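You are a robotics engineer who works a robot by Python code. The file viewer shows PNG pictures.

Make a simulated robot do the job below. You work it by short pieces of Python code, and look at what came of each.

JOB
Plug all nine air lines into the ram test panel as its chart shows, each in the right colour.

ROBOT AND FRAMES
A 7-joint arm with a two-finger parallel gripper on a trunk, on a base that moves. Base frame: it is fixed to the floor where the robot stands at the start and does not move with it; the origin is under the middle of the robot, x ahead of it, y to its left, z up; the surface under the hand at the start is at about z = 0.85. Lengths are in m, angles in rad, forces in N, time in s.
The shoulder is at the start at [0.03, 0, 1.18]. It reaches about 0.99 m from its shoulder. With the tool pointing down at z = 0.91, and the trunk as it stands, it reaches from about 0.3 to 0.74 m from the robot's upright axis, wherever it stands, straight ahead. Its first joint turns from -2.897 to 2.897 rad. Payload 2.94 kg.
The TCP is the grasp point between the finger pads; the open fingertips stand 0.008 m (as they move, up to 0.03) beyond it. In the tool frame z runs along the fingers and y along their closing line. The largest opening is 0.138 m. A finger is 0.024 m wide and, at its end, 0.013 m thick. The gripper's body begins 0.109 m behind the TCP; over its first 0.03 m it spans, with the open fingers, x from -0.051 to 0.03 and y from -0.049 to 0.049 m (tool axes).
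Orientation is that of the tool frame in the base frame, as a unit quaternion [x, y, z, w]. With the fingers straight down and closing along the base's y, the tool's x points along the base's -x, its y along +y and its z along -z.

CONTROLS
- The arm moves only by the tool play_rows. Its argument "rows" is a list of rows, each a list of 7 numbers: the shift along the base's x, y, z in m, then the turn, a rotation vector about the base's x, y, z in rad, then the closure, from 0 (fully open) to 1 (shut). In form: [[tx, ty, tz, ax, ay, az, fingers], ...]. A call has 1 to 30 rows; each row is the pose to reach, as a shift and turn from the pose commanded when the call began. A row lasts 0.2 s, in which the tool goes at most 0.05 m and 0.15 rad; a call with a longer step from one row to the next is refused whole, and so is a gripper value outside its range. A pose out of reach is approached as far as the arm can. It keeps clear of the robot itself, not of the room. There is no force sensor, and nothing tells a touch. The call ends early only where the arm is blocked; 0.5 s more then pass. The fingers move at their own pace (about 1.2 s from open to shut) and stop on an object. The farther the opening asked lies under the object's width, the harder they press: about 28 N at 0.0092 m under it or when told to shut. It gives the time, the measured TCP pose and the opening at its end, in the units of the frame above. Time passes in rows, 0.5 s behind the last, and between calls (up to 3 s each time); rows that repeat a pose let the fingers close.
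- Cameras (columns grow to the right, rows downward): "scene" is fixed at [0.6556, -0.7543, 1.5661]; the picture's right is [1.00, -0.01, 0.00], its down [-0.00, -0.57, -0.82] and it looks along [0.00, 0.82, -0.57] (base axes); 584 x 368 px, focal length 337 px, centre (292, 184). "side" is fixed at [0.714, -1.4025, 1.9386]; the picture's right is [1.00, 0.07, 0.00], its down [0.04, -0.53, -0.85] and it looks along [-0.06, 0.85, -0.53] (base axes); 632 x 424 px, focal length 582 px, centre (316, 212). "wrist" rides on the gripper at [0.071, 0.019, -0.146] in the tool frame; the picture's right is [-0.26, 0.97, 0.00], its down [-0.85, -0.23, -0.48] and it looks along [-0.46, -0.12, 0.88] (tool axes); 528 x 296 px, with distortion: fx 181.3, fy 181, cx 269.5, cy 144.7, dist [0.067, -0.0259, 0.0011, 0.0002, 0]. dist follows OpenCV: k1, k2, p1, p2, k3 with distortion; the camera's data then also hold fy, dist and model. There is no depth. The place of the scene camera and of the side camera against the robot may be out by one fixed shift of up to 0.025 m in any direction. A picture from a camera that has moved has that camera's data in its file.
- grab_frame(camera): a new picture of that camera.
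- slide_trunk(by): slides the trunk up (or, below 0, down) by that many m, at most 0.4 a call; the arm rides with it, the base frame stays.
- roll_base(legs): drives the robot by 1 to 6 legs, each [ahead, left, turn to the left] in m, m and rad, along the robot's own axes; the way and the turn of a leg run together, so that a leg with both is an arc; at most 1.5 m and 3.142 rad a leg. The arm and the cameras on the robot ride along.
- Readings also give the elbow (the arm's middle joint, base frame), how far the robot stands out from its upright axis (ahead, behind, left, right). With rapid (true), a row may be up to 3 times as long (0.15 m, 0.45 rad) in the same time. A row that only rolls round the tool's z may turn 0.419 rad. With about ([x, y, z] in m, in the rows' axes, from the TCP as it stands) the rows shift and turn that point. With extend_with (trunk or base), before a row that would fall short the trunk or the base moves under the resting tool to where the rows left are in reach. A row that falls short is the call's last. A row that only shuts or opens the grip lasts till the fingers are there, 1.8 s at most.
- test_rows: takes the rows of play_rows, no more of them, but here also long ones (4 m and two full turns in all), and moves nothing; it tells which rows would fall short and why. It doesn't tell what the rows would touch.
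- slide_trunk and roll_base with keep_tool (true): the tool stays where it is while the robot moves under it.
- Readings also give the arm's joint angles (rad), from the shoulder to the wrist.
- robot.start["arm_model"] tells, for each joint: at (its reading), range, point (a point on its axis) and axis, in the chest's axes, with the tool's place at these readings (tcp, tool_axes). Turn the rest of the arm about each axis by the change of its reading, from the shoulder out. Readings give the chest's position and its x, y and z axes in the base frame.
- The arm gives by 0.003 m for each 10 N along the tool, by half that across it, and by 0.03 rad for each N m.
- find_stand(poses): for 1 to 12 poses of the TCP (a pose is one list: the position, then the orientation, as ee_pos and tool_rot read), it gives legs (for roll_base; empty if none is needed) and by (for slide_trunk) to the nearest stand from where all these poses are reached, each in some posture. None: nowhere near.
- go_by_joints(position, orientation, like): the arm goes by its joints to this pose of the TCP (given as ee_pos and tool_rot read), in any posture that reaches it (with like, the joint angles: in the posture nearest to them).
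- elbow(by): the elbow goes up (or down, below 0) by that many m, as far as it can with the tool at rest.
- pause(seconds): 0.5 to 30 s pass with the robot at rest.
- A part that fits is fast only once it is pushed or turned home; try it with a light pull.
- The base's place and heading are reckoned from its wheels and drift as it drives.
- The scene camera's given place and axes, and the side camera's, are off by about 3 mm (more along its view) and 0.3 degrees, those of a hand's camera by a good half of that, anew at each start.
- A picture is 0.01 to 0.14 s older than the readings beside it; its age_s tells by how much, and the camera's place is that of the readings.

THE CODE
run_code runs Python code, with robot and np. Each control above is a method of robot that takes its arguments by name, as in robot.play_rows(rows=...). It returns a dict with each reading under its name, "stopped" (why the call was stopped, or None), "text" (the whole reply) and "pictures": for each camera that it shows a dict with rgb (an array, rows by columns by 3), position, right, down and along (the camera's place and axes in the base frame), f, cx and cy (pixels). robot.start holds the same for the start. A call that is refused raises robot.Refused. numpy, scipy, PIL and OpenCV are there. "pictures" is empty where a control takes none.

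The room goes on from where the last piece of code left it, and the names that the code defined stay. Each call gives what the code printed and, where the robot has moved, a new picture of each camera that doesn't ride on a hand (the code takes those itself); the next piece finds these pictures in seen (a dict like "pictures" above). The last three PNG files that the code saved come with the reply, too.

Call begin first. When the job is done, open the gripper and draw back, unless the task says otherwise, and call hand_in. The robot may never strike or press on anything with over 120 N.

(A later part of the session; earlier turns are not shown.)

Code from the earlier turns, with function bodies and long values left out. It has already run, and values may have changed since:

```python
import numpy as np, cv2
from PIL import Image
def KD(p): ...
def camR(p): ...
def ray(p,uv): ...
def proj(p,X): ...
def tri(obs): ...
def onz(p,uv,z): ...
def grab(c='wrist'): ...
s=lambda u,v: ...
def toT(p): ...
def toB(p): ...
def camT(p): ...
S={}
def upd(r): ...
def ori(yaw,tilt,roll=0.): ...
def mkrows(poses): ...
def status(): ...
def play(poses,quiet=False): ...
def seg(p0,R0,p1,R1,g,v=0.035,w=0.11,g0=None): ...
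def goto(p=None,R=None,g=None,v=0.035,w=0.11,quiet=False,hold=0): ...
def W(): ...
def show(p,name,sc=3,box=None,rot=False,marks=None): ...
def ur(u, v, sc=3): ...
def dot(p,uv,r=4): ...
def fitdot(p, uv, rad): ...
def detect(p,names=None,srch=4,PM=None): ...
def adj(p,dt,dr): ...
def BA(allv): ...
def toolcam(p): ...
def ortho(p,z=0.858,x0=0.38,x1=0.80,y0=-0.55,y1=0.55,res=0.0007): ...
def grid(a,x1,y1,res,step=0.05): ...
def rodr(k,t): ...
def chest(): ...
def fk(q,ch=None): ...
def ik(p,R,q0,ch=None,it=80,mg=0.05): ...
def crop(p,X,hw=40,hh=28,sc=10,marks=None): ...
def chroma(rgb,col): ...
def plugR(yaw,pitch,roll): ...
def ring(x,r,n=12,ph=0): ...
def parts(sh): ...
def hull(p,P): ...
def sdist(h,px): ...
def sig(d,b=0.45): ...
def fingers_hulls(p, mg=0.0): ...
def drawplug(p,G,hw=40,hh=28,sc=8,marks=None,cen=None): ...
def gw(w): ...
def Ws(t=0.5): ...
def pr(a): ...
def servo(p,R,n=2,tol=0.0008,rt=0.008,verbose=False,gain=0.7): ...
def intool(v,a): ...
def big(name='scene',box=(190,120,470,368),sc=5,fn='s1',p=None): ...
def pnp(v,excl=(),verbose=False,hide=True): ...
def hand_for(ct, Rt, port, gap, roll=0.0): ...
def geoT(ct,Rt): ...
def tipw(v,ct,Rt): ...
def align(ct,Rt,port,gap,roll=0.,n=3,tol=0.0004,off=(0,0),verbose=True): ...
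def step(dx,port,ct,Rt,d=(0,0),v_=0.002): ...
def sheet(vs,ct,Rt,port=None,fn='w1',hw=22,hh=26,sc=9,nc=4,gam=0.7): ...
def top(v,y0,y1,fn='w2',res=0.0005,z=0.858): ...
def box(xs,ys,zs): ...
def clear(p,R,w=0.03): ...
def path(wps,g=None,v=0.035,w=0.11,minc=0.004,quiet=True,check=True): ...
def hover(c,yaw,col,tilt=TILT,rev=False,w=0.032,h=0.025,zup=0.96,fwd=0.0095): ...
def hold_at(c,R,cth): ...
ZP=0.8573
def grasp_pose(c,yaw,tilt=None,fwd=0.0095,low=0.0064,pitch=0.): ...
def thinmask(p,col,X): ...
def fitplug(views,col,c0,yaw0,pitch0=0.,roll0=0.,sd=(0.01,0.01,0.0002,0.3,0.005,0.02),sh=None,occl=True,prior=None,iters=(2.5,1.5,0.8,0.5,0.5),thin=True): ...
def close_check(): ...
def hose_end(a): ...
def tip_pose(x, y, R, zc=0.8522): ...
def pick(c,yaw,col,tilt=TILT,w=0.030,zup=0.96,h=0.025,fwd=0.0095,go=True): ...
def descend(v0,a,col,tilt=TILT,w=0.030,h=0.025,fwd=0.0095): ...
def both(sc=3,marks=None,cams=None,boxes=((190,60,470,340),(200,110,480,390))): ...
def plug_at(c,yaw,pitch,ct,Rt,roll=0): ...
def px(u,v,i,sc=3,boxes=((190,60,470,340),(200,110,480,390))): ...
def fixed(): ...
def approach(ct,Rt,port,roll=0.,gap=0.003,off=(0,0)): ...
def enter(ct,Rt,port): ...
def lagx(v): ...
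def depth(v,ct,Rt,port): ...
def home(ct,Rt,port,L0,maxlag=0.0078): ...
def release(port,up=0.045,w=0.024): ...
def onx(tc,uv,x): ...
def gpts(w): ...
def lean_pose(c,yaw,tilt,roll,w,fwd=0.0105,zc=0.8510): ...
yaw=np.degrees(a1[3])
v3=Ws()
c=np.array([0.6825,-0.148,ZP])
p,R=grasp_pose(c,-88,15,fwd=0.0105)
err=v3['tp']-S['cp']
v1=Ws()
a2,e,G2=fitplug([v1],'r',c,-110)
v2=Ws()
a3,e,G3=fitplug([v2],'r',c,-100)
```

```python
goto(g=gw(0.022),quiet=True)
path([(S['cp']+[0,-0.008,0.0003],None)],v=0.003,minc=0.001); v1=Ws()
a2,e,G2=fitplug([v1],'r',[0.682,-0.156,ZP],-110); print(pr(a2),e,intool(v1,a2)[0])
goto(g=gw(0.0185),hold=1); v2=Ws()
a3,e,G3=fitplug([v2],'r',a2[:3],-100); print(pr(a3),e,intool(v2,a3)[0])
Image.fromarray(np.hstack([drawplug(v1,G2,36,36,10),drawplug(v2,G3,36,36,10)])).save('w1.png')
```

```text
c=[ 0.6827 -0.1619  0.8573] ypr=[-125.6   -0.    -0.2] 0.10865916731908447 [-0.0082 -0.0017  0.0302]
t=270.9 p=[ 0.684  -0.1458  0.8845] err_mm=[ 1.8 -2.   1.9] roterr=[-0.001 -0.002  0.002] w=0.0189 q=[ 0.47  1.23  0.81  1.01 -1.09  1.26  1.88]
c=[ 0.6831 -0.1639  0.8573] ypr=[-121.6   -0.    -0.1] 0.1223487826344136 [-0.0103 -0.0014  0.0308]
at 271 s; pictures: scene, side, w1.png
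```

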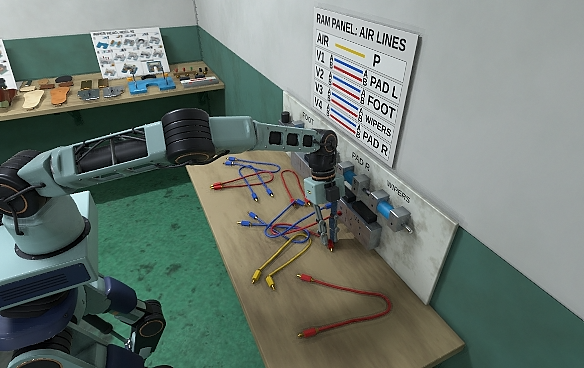

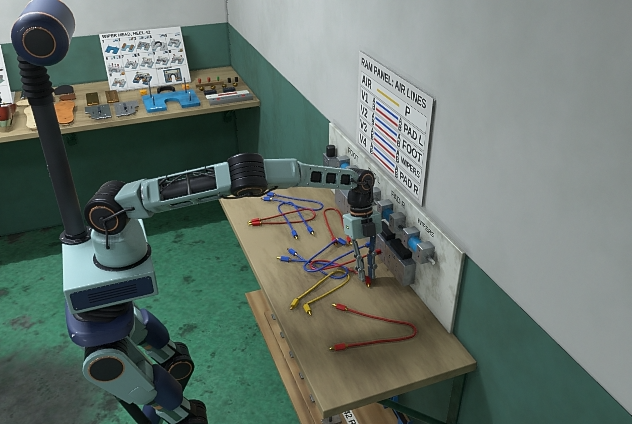

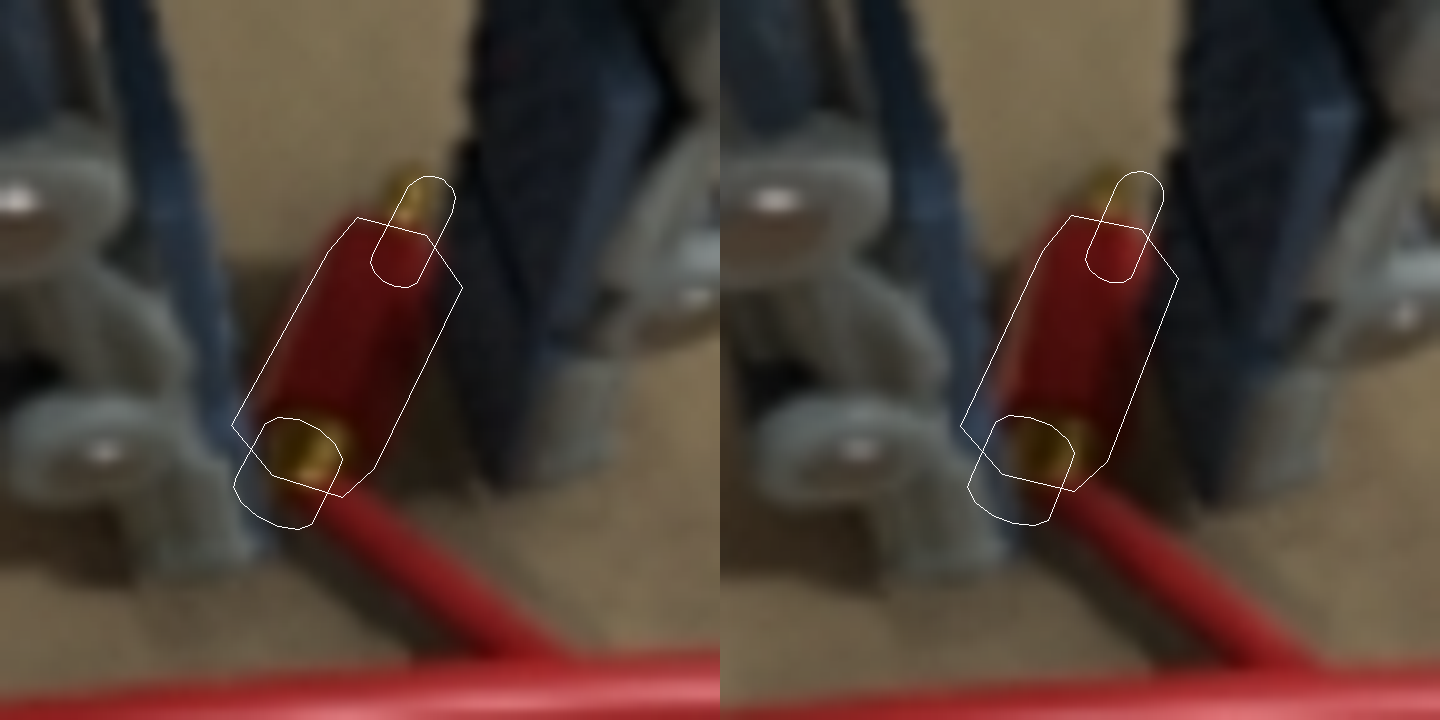

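```python
k=np.array([0.012,0,0.03]); R=ori(-92,5); p=S['cp']+S['cR']@k-R@k+[0,0,-0.0008]; print(clear(p,R,0.02))
path([(p,R)],v=0.004,w=0.04,minc=0.001); v1=Ws(); print('corner',(v1['tp']+v1['tR']@k)[2],status())
goto(g=gw(0.014),hold=1); goto(g=1.0,hold=1); v2=Ws(); print('corner',(v2['tp']+v2['tR']@k)[2])
Image.fromarray(np.hstack([crop(toolcam(v),[0,0,0.03],36,36,10) for v in (v1,v2)])).save('w1.png')
```

```text
(0.0161, 'body')
corner 0.8522669297259726 t=273.2 p=[ 0.682  -0.1504  0.8826] err_mm=[ 0.2 -1.1  1.9] roterr=[-0.003 -0.002  0.004] w=0.0196 q=[ 0.54  1.27  0.88  0.94 -0.98  1.26  1.81]
t=274.0 p=[ 0.6818 -0.1512  0.8846] err_mm=[-0.  -1.9  3.9] roterr=[-0.003 -0.009  0.003] w=0.0163 q=[ 0.55  1.26  0.88  0.95 -0.98  1.26  1.81]
t=275.2 p=[ 0.6824 -0.1512  0.8873] err_mm=[ 0.6 -1.8  6.6] roterr=[-0.004 -0.003 -0.004] w=0.0123 q=[ 0.54  1.27  0.88  0.93 -0.97  1.27  1.8 ]
corner 0.856156701165727
at 276 s; pictures: scene, side, w1.png
```

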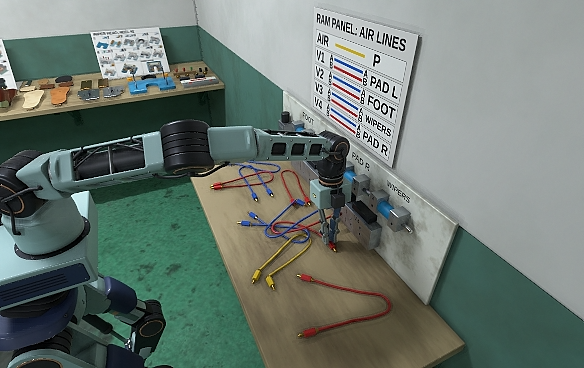

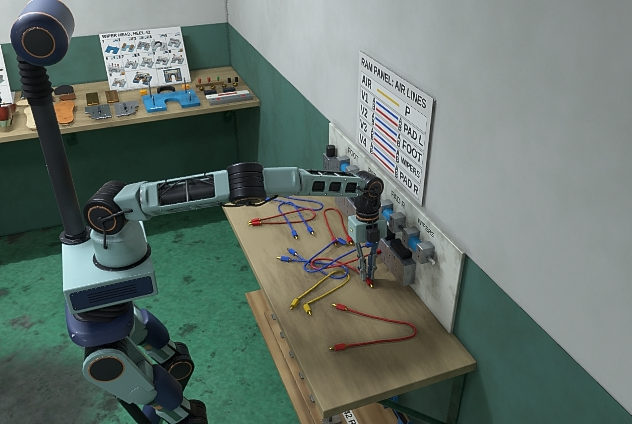

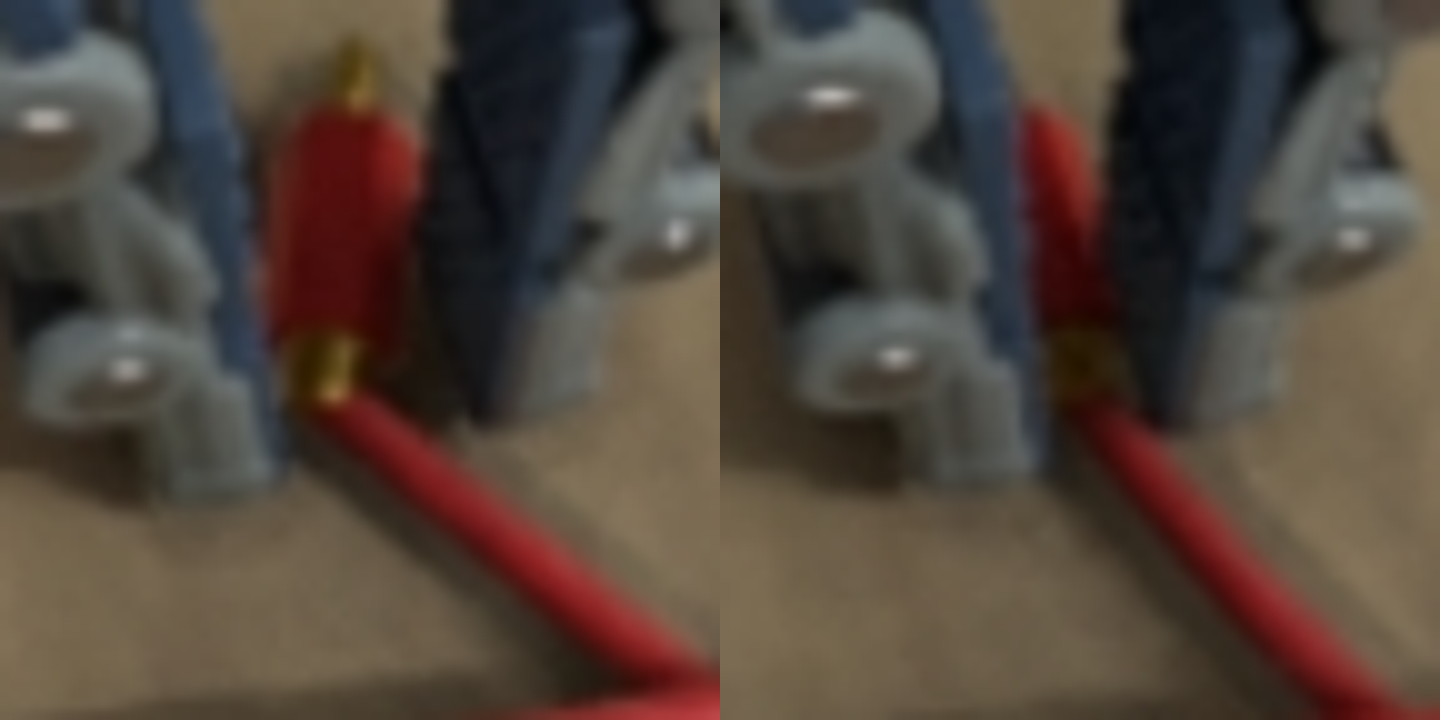

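```python
goto(g=gw(0.022),hold=1); v1=Ws(); print('corner',(v1['tp']+v1['tR']@k)[2])
def cage(c,yaw,tilt,dz=0.0005,v=0.005,w=0.06):
    p,R=grasp_pose([c[0],c[1],ZP],yaw,tilt); path([(p+[0,0.002,dz],R)],v=v,w=w,minc=0.002)
cage([0.692,-0.172],-70,10); v2=Ws()
cage([0.712,-0.182],-45,18); v3=Ws(); print('corner',(v3['tp']+v3['tR']@k)[2],status())
a3,e,G3=fitplug([v3],'r',[0.712,-0.182,ZP],-50); print(pr(a3),e,intool(v3,a3)[0])
Image.fromarray(np.hstack([crop(toolcam(v),[0,0,0.03],36,36,7) for v in (v1,v2)]+[drawplug(v3,G3,36,36,7)])).save('w1.png'); show(v3,'w2',rot=True);
```

```text
t=276.6 p=[ 0.6823 -0.1513  0.8809] err_mm=[ 0.5 -2.   0.2] roterr=[-0.003 -0.002 -0.004] w=0.0215 q=[ 0.54  1.27  0.87  0.94 -0.98  1.26  1.81]
corner 0.8508086179521286
corner 0.8519957274043947 t=282.1 p=[ 0.705  -0.1739  0.8837] err_mm=[ 0.9 -1.8  0.1] roterr=[ 0.001 -0.003 -0.008] w=0.0215 q=[ 0.63  1.19  0.89  1.2  -1.24  1.01  1.24]
c=[ 0.7023 -0.168   0.8573] ypr=[-72.5  -0.   -0.1] 0.09634249214046839 [0.0141 0.0028 0.0237]
at 282 s; pictures: scene, side, w1.png, w2.png
```

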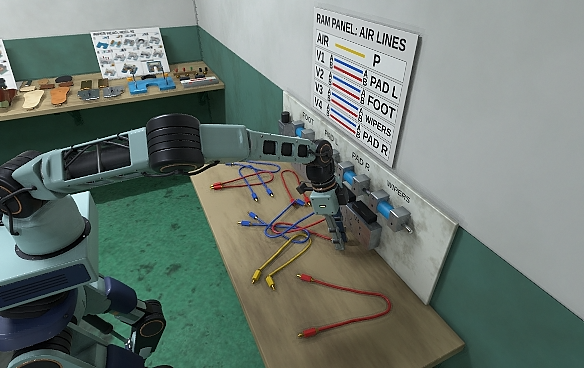

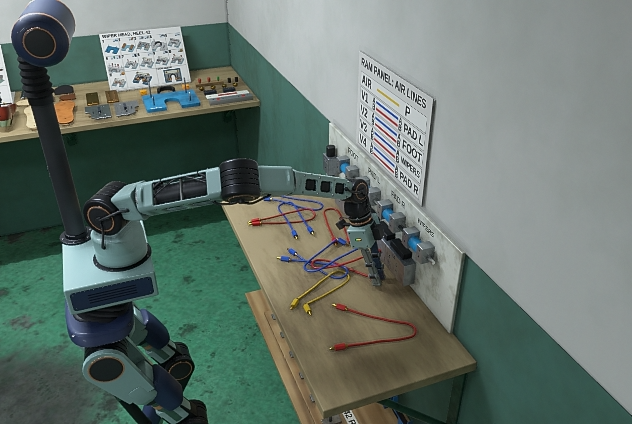

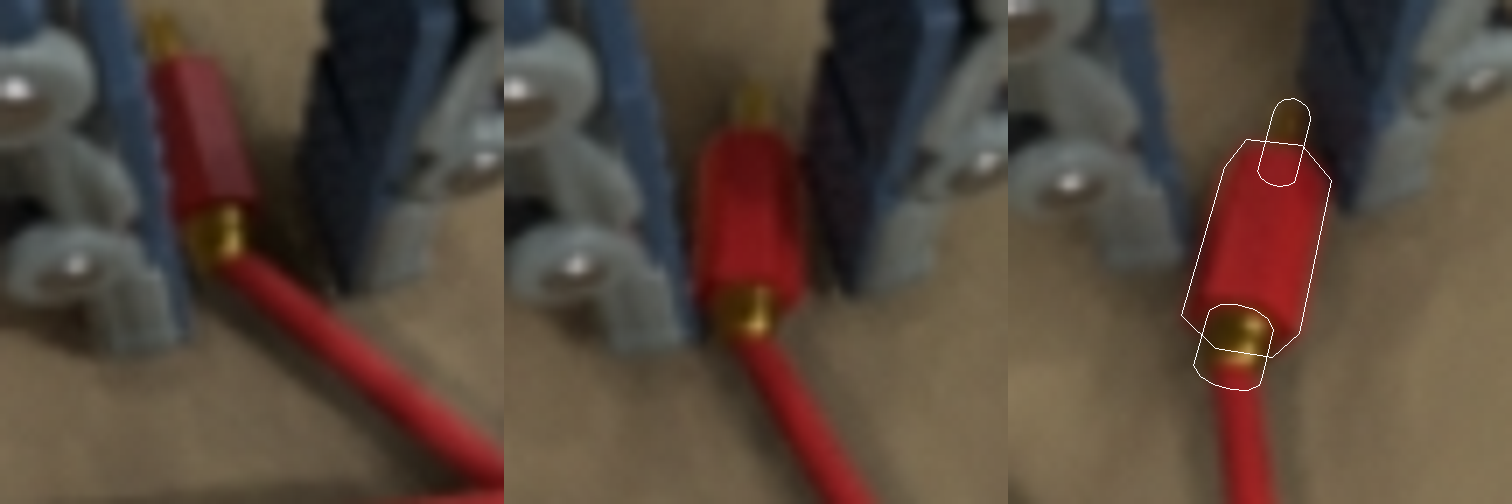

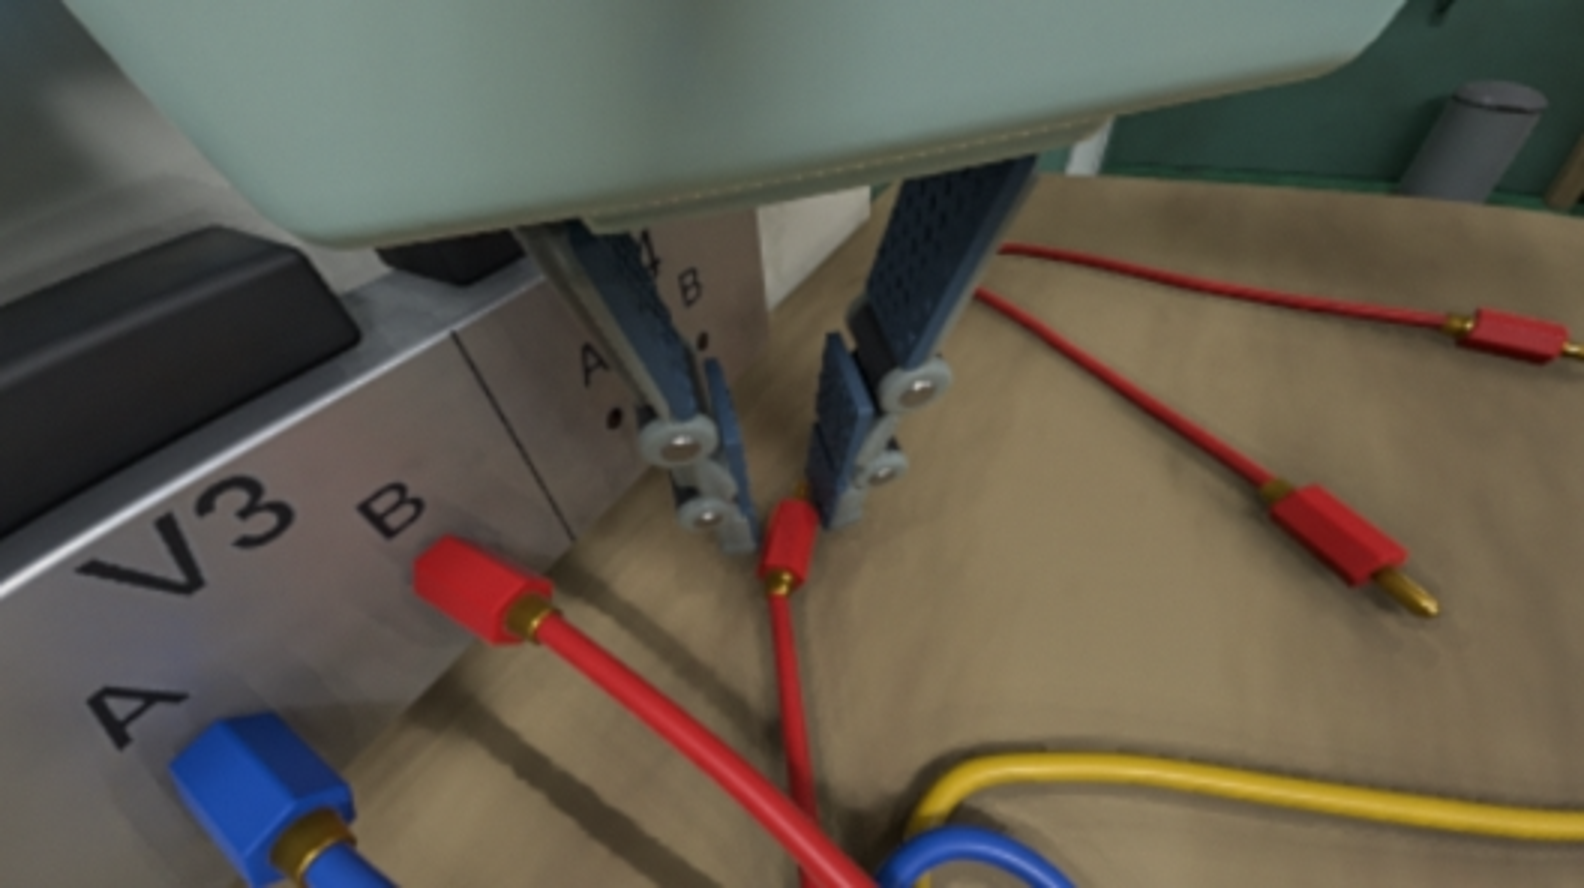

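```python
goto(g=gw(0.026),quiet=True); v3=Ws()
a3,e,G3=fitplug([v3],'r',a3[:3],-72); print(pr(a3),e)
p,R=grasp_pose(a3[:3],-70,22,fwd=0.010); print(clear(p,R,0.026)); err=v3['tp']-S['cp']
path([(p-err+[0,0,0.0015],R)],v=0.005,w=0.06,minc=0.002); v1=servo(p,R,n=2,verbose=True)
a1,e,G1=fitplug([v1],'r',a3[:3],-72); print(pr(a1),e,intool(v1,a1)[0],'corner',(v1['tp']+v1['tR']@k)[2])
Image.fromarray(np.hstack([drawplug(v3,G3,36,36,9),drawplug(v1,G1,36,36,9)])).save('w1.png')
```

```text
c=[ 0.7021 -0.1672  0.8573] ypr=[-73.1  -0.   -0.1] 0.05050844297468895
(0.0087, 'body')
   servo [ 0.4  0.4 -1.9] [ 0.003  0.002 -0.001]
   servo [0.7 0.5 0. ] [ 0.003  0.001 -0.   ]
c=[ 0.7018 -0.166   0.8573] ypr=[-69.   -0.    0.1] 0.08801083818372303 [-0.0003  0.0009  0.0281] corner 0.8508570033934972
at 287 s; pictures: scene, side, w1.png
```

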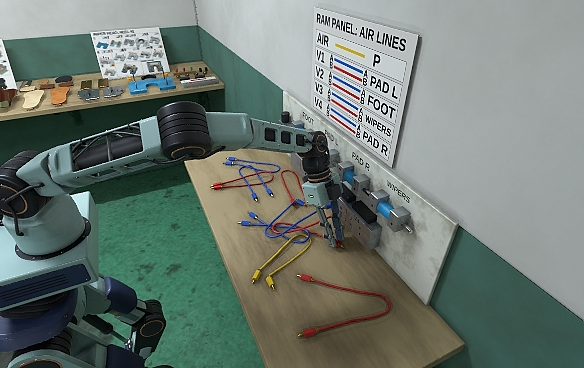

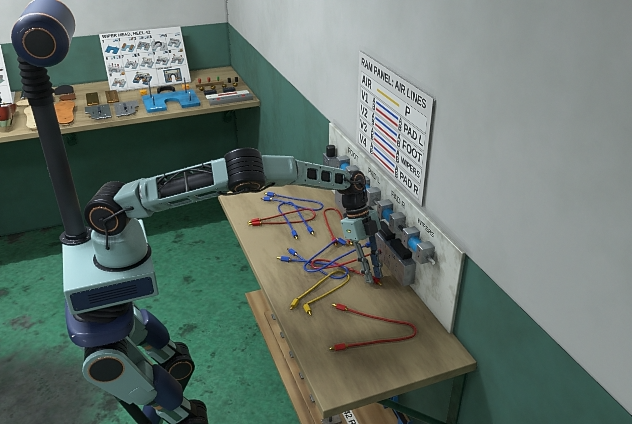

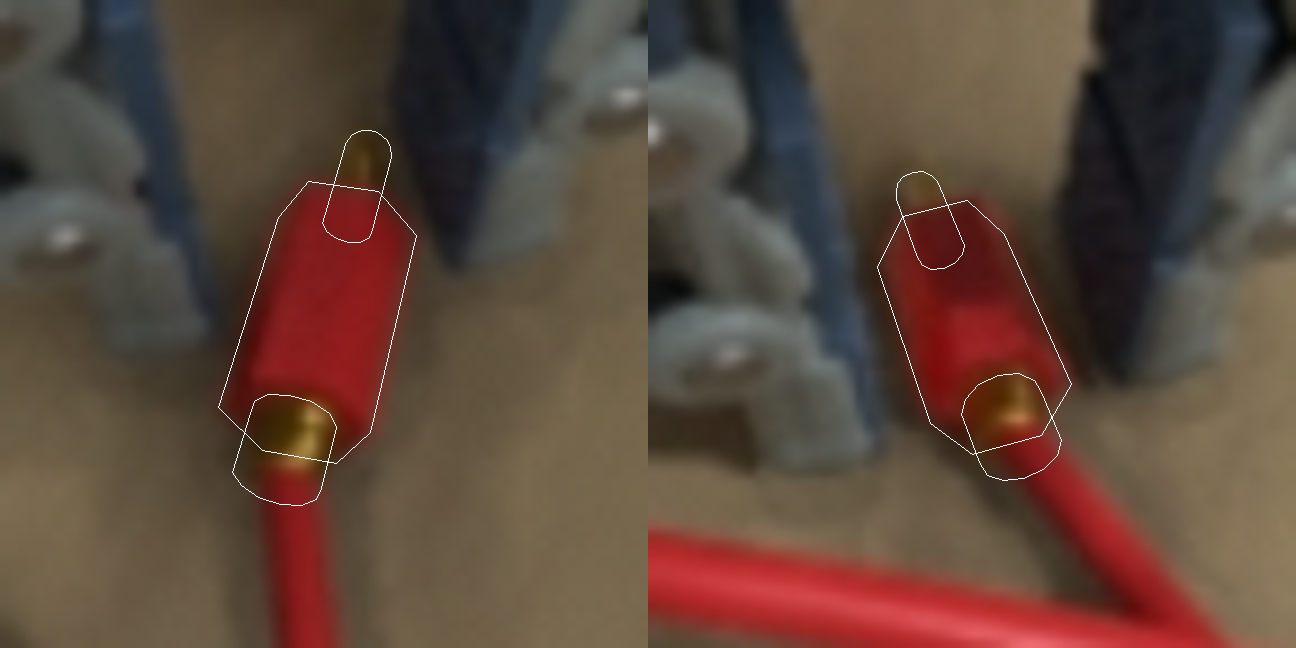

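```python
def held(v1,a1,v2):
    ct=intool(v1,a1)[0]; ct[1]=0.0008
    z=v2['tR'].T@np.array([0,0,1.]); t=np.degrees(np.arctan2(-z[0],-z[2]))-np.degrees(a1[4])
    return ct,ori(0,t).T
v2=close_check(); ct,Rt=held(v1,a1,v2); print(ct,np.degrees(np.arcsin(Rt[2,0])))
path([(S['cp']+[-0.004,0,0.02],None)],v=0.01); v3=Ws(); print(status())
path([plug_at([0.69,-0.20,0.94],-35,0,ct,Rt),plug_at([0.69,-0.23,0.99],-10,0,ct,Rt)],v=0.012,w=0.07); v4=Ws(); print(status())
sheet([v1,v2,v3,v4],ct,Rt); big(box=(220,140,440,320),sc=6);
```

```text
closed t=288.6 p=[ 0.6973 -0.1548  0.8828] err_mm=[-0.4 -1.4 -0. ] roterr=[-0.003 -0.002  0.   ] w=0.0161 q=[ 0.48  1.18  0.78  1.14 -1.24  1.13  1.72]
[-0.0003  0.0008  0.0281] 22.187795182848642
t=290.1 p=[ 0.6932 -0.154   0.9032] err_mm=[-0.5 -0.6  0.4] roterr=[-0.003 -0.002  0.   ] w=0.0161 q=[ 0.48  1.14  0.78  1.16 -1.22  1.15  1.72]
t=294.4 p=[ 0.6787 -0.2309  1.016 ] err_mm=[-0.4 -2.   0.1] roterr=[-0.003  0.    -0.004] w=0.0161 q=[ 0.99  1.05  1.17  1.35 -1.13  0.99  0.44]
at 294 s; pictures: scene, side, w1.png, s1.png
```

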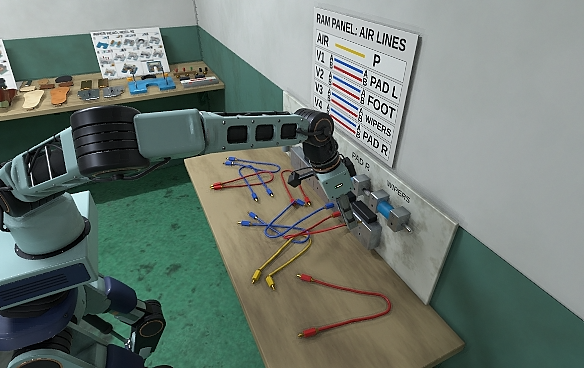

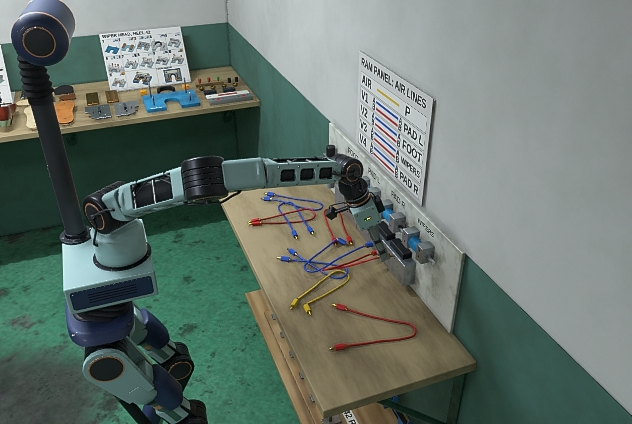

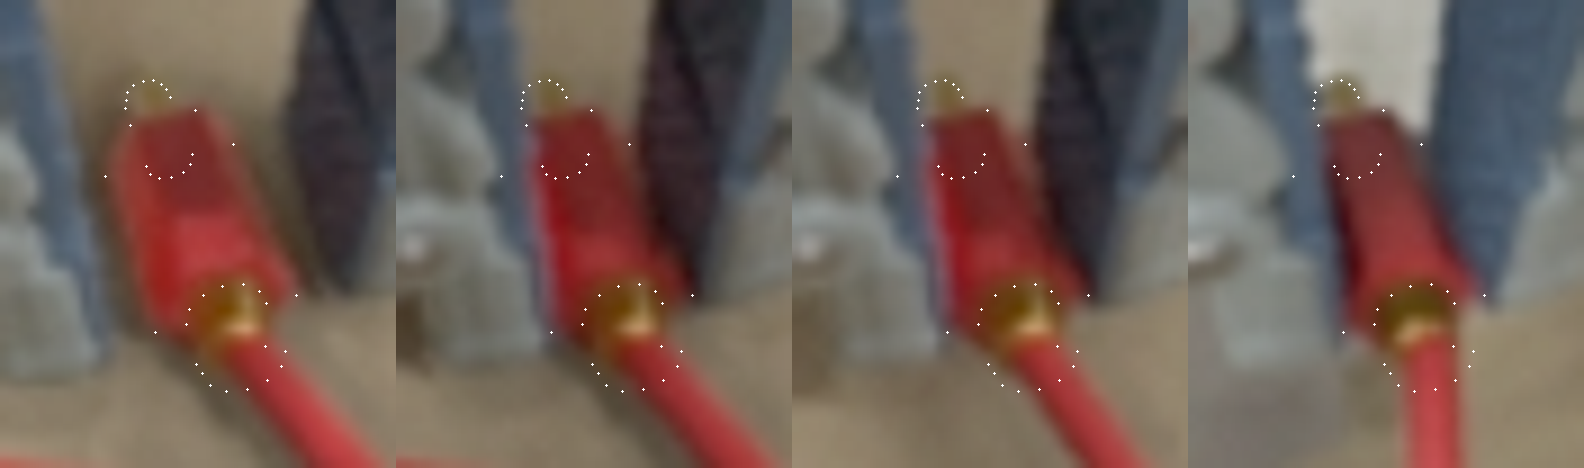

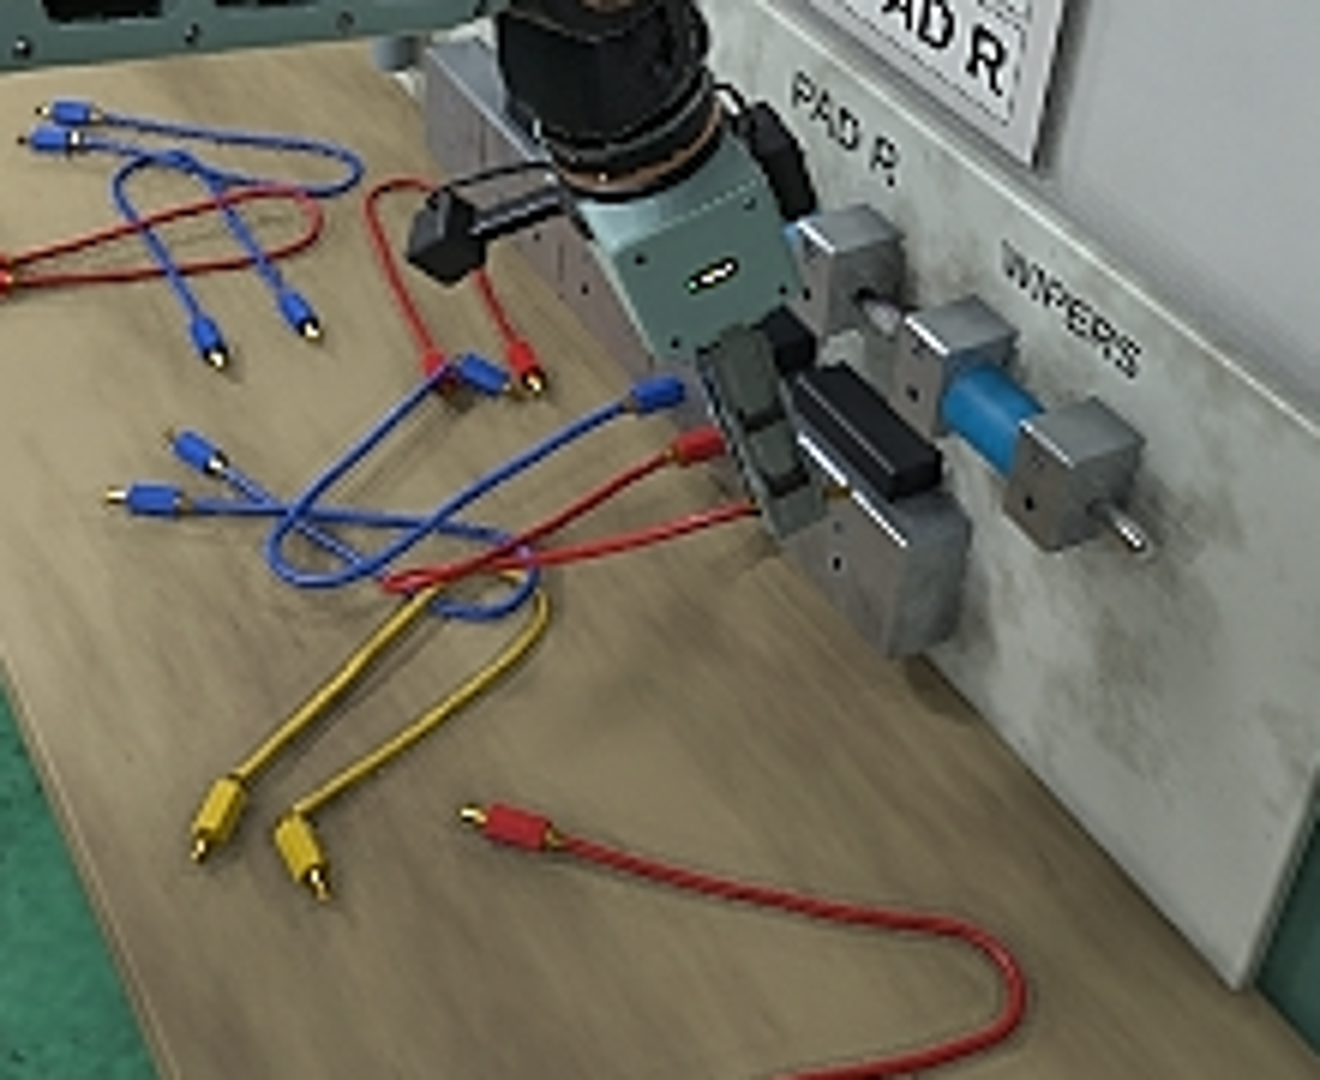

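```python
port='WB'
p,R=hand_for(ct,Rt,port,0.025); path([(p,R)],v=0.012)
vs=[pnp(Ws())]
vs.append(approach(ct,Rt,port)); L0=lagx(vs[-1])
vs+=enter(ct,Rt,port)
sheet(vs,ct,Rt,port); show(vs[-1],'w2',rot=True);
```

```text
clear at home (0.0014, 'tip')
   align 5 [-0.24  0.8  -0.43] [ 0.003  0.002 -0.   ]
   align 5 [-0.62 -0.11 -0.4 ] [0.003 0.002 0.   ]
   step 6 tip-port [1.3 0.8 0.3] lag [-1.  -1.3  0.1] rot [-0.    -0.001  0.004] w 0.0161
   step 6 tip-port [2.9 0.7 0.4] lag [-2.8 -1.2  0.3] rot [-0.001  0.002  0.003] w 0.0161
at 303 s; pictures: scene, side, w1.png, w2.png
```

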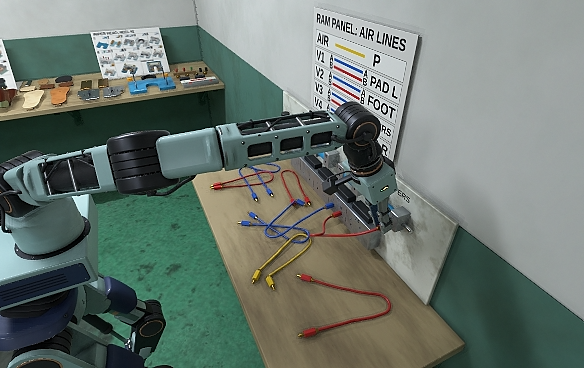

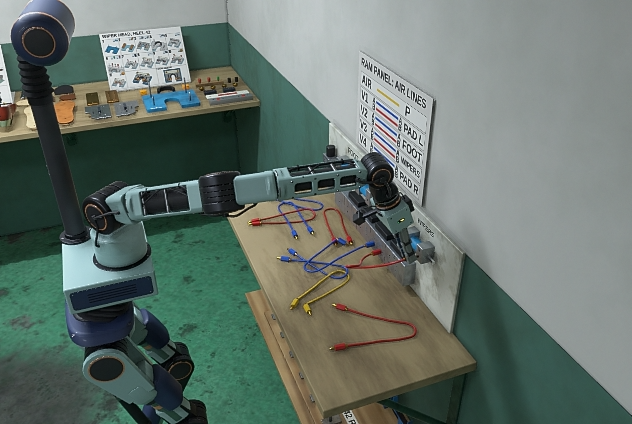

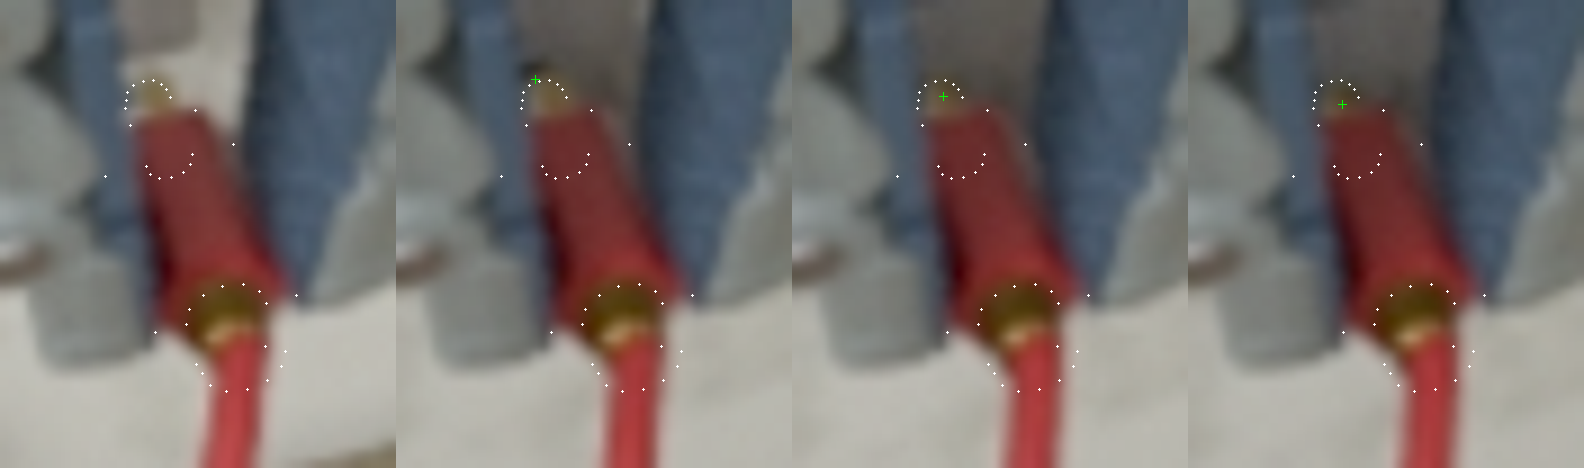

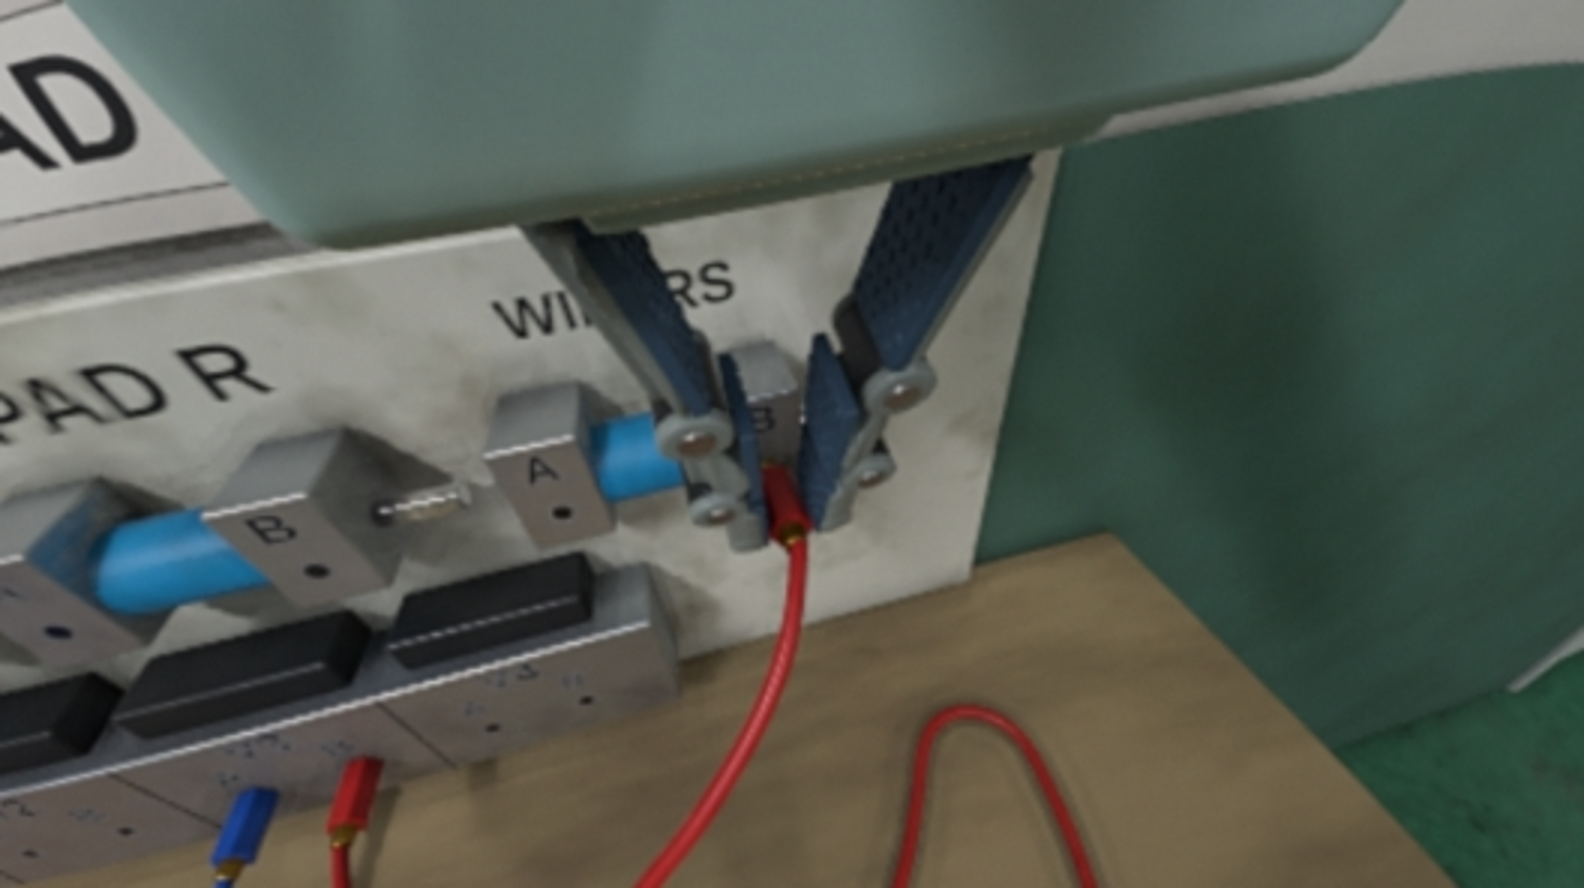

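```python
vs,d1,d2=home(ct,Rt,port,L0)
sheet(vs[-8:],ct,Rt,port);
```

```text
step 5 tip-port [5.5 0.6 0.5] lag [-2.8 -1.4  0.3] rot [0.    0.001 0.004] w 0.0161
   step 5 tip-port [7.1 0.7 0.3] lag [-3.5 -1.4  0.4] rot [0.001 0.007 0.005] w 0.0161
   step 5 tip-port [7.8 0.6 0.4] lag [-5.2 -1.4  0.6] rot [0.001 0.011 0.003] w 0.0161
   step 5 tip-port [11.6  0.6  0.3] lag [-3.9 -1.4  0.5] rot [-0.001  0.01   0.004] w 0.0161
   step 5 tip-port [12.3  0.5  0.4] lag [-5.7 -1.5  0.7] rot [-0.001  0.012  0.002] w 0.0161
   step 6 tip-port [12.4  0.3  0.2] lag [-7.9 -1.7  0.6] rot [0.002 0.017 0.002] w 0.0161
   step 5 tip-port [12.4  0.1  0.1] lag [-10.2  -1.9   0.8] rot [0.002 0.025 0.002] w 0.0161
   step 5 tip-port [12.5  0.2  0.3] lag [ 0.7 -1.8 -0. ] rot [ 0.003 -0.002  0.003] w 0.0161
depth pushed 12.4, pulled 12.5, pull lag 1.4
at 313 s; pictures: scene, side, w1.png
```

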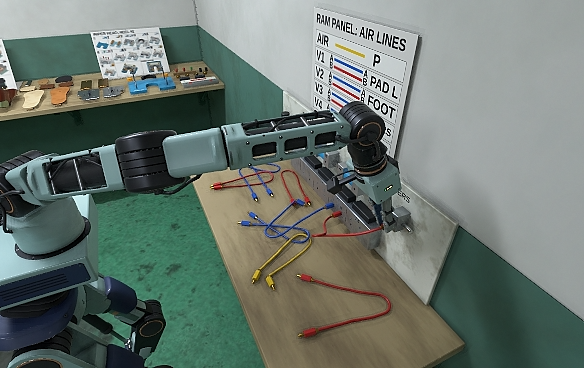

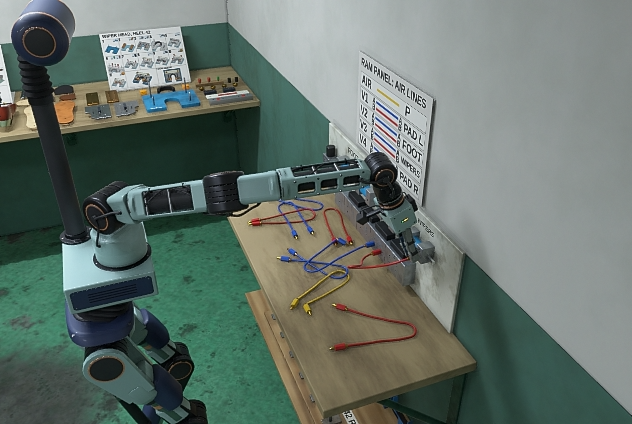

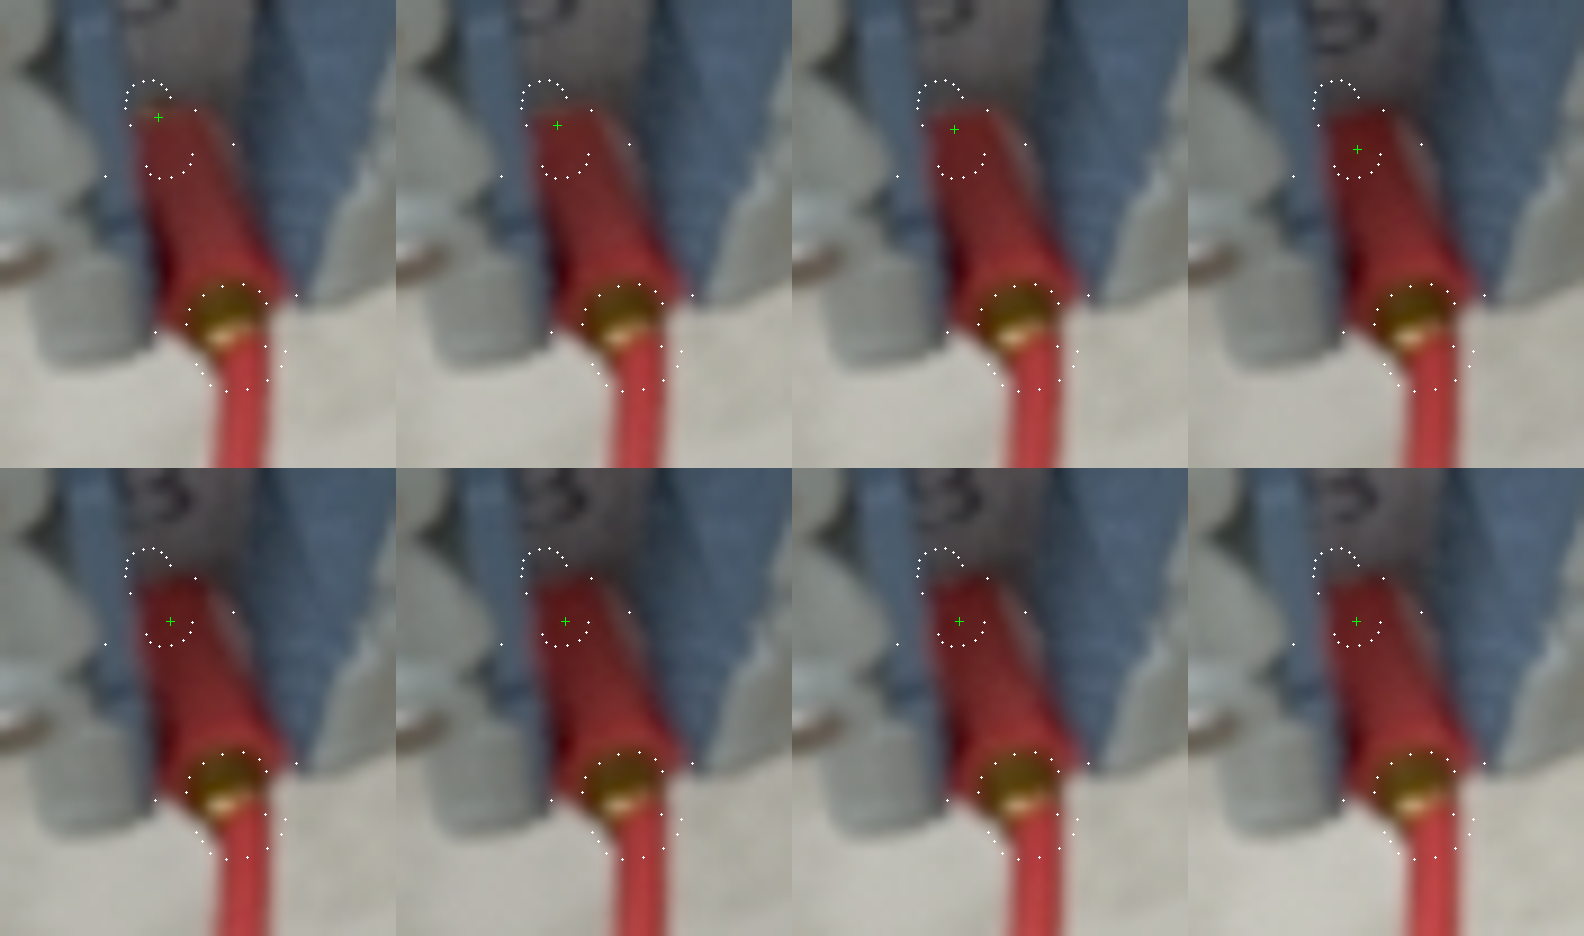

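```python
release(port)
def survey(ys,z=1.10,x=0.57,fn='w1',y0=-0.55,y1=0.55,res=0.0007):
    path([([S['cp'][0]-0.02,S['cp'][1],max(z,S['cp'][2])],None)]); goto(g=0,quiet=True); tv=[]
    for y in ys:
        path([([x,y,z],ori(0,0))],v=0.045); tv.append(pnp(Ws(),hide=False))
    ims=np.stack([ortho(p,0.858,0.38,0.80,y0,y1,res) for p in tv]); yy=np.arange(y1,y0,-res)
    idx=np.argmin(np.abs(yy[None]-np.array([p['position'][1]-0.02 for p in tv])[:,None]),0)
    mos=np.stack([ims[idx[j],:,j] for j in range(len(yy))],1)
    Image.fromarray(grid(mos,0.80,y1,res)).save(fn+'.png'); return tv
TV=survey([-0.33,-0.13,0.07,0.3],z=1.09,x=0.55)
big(box=(190,110,440,360),sc=5);
```

```text
at 325 s; pictures: scene, side, w1.png, s1.png
```

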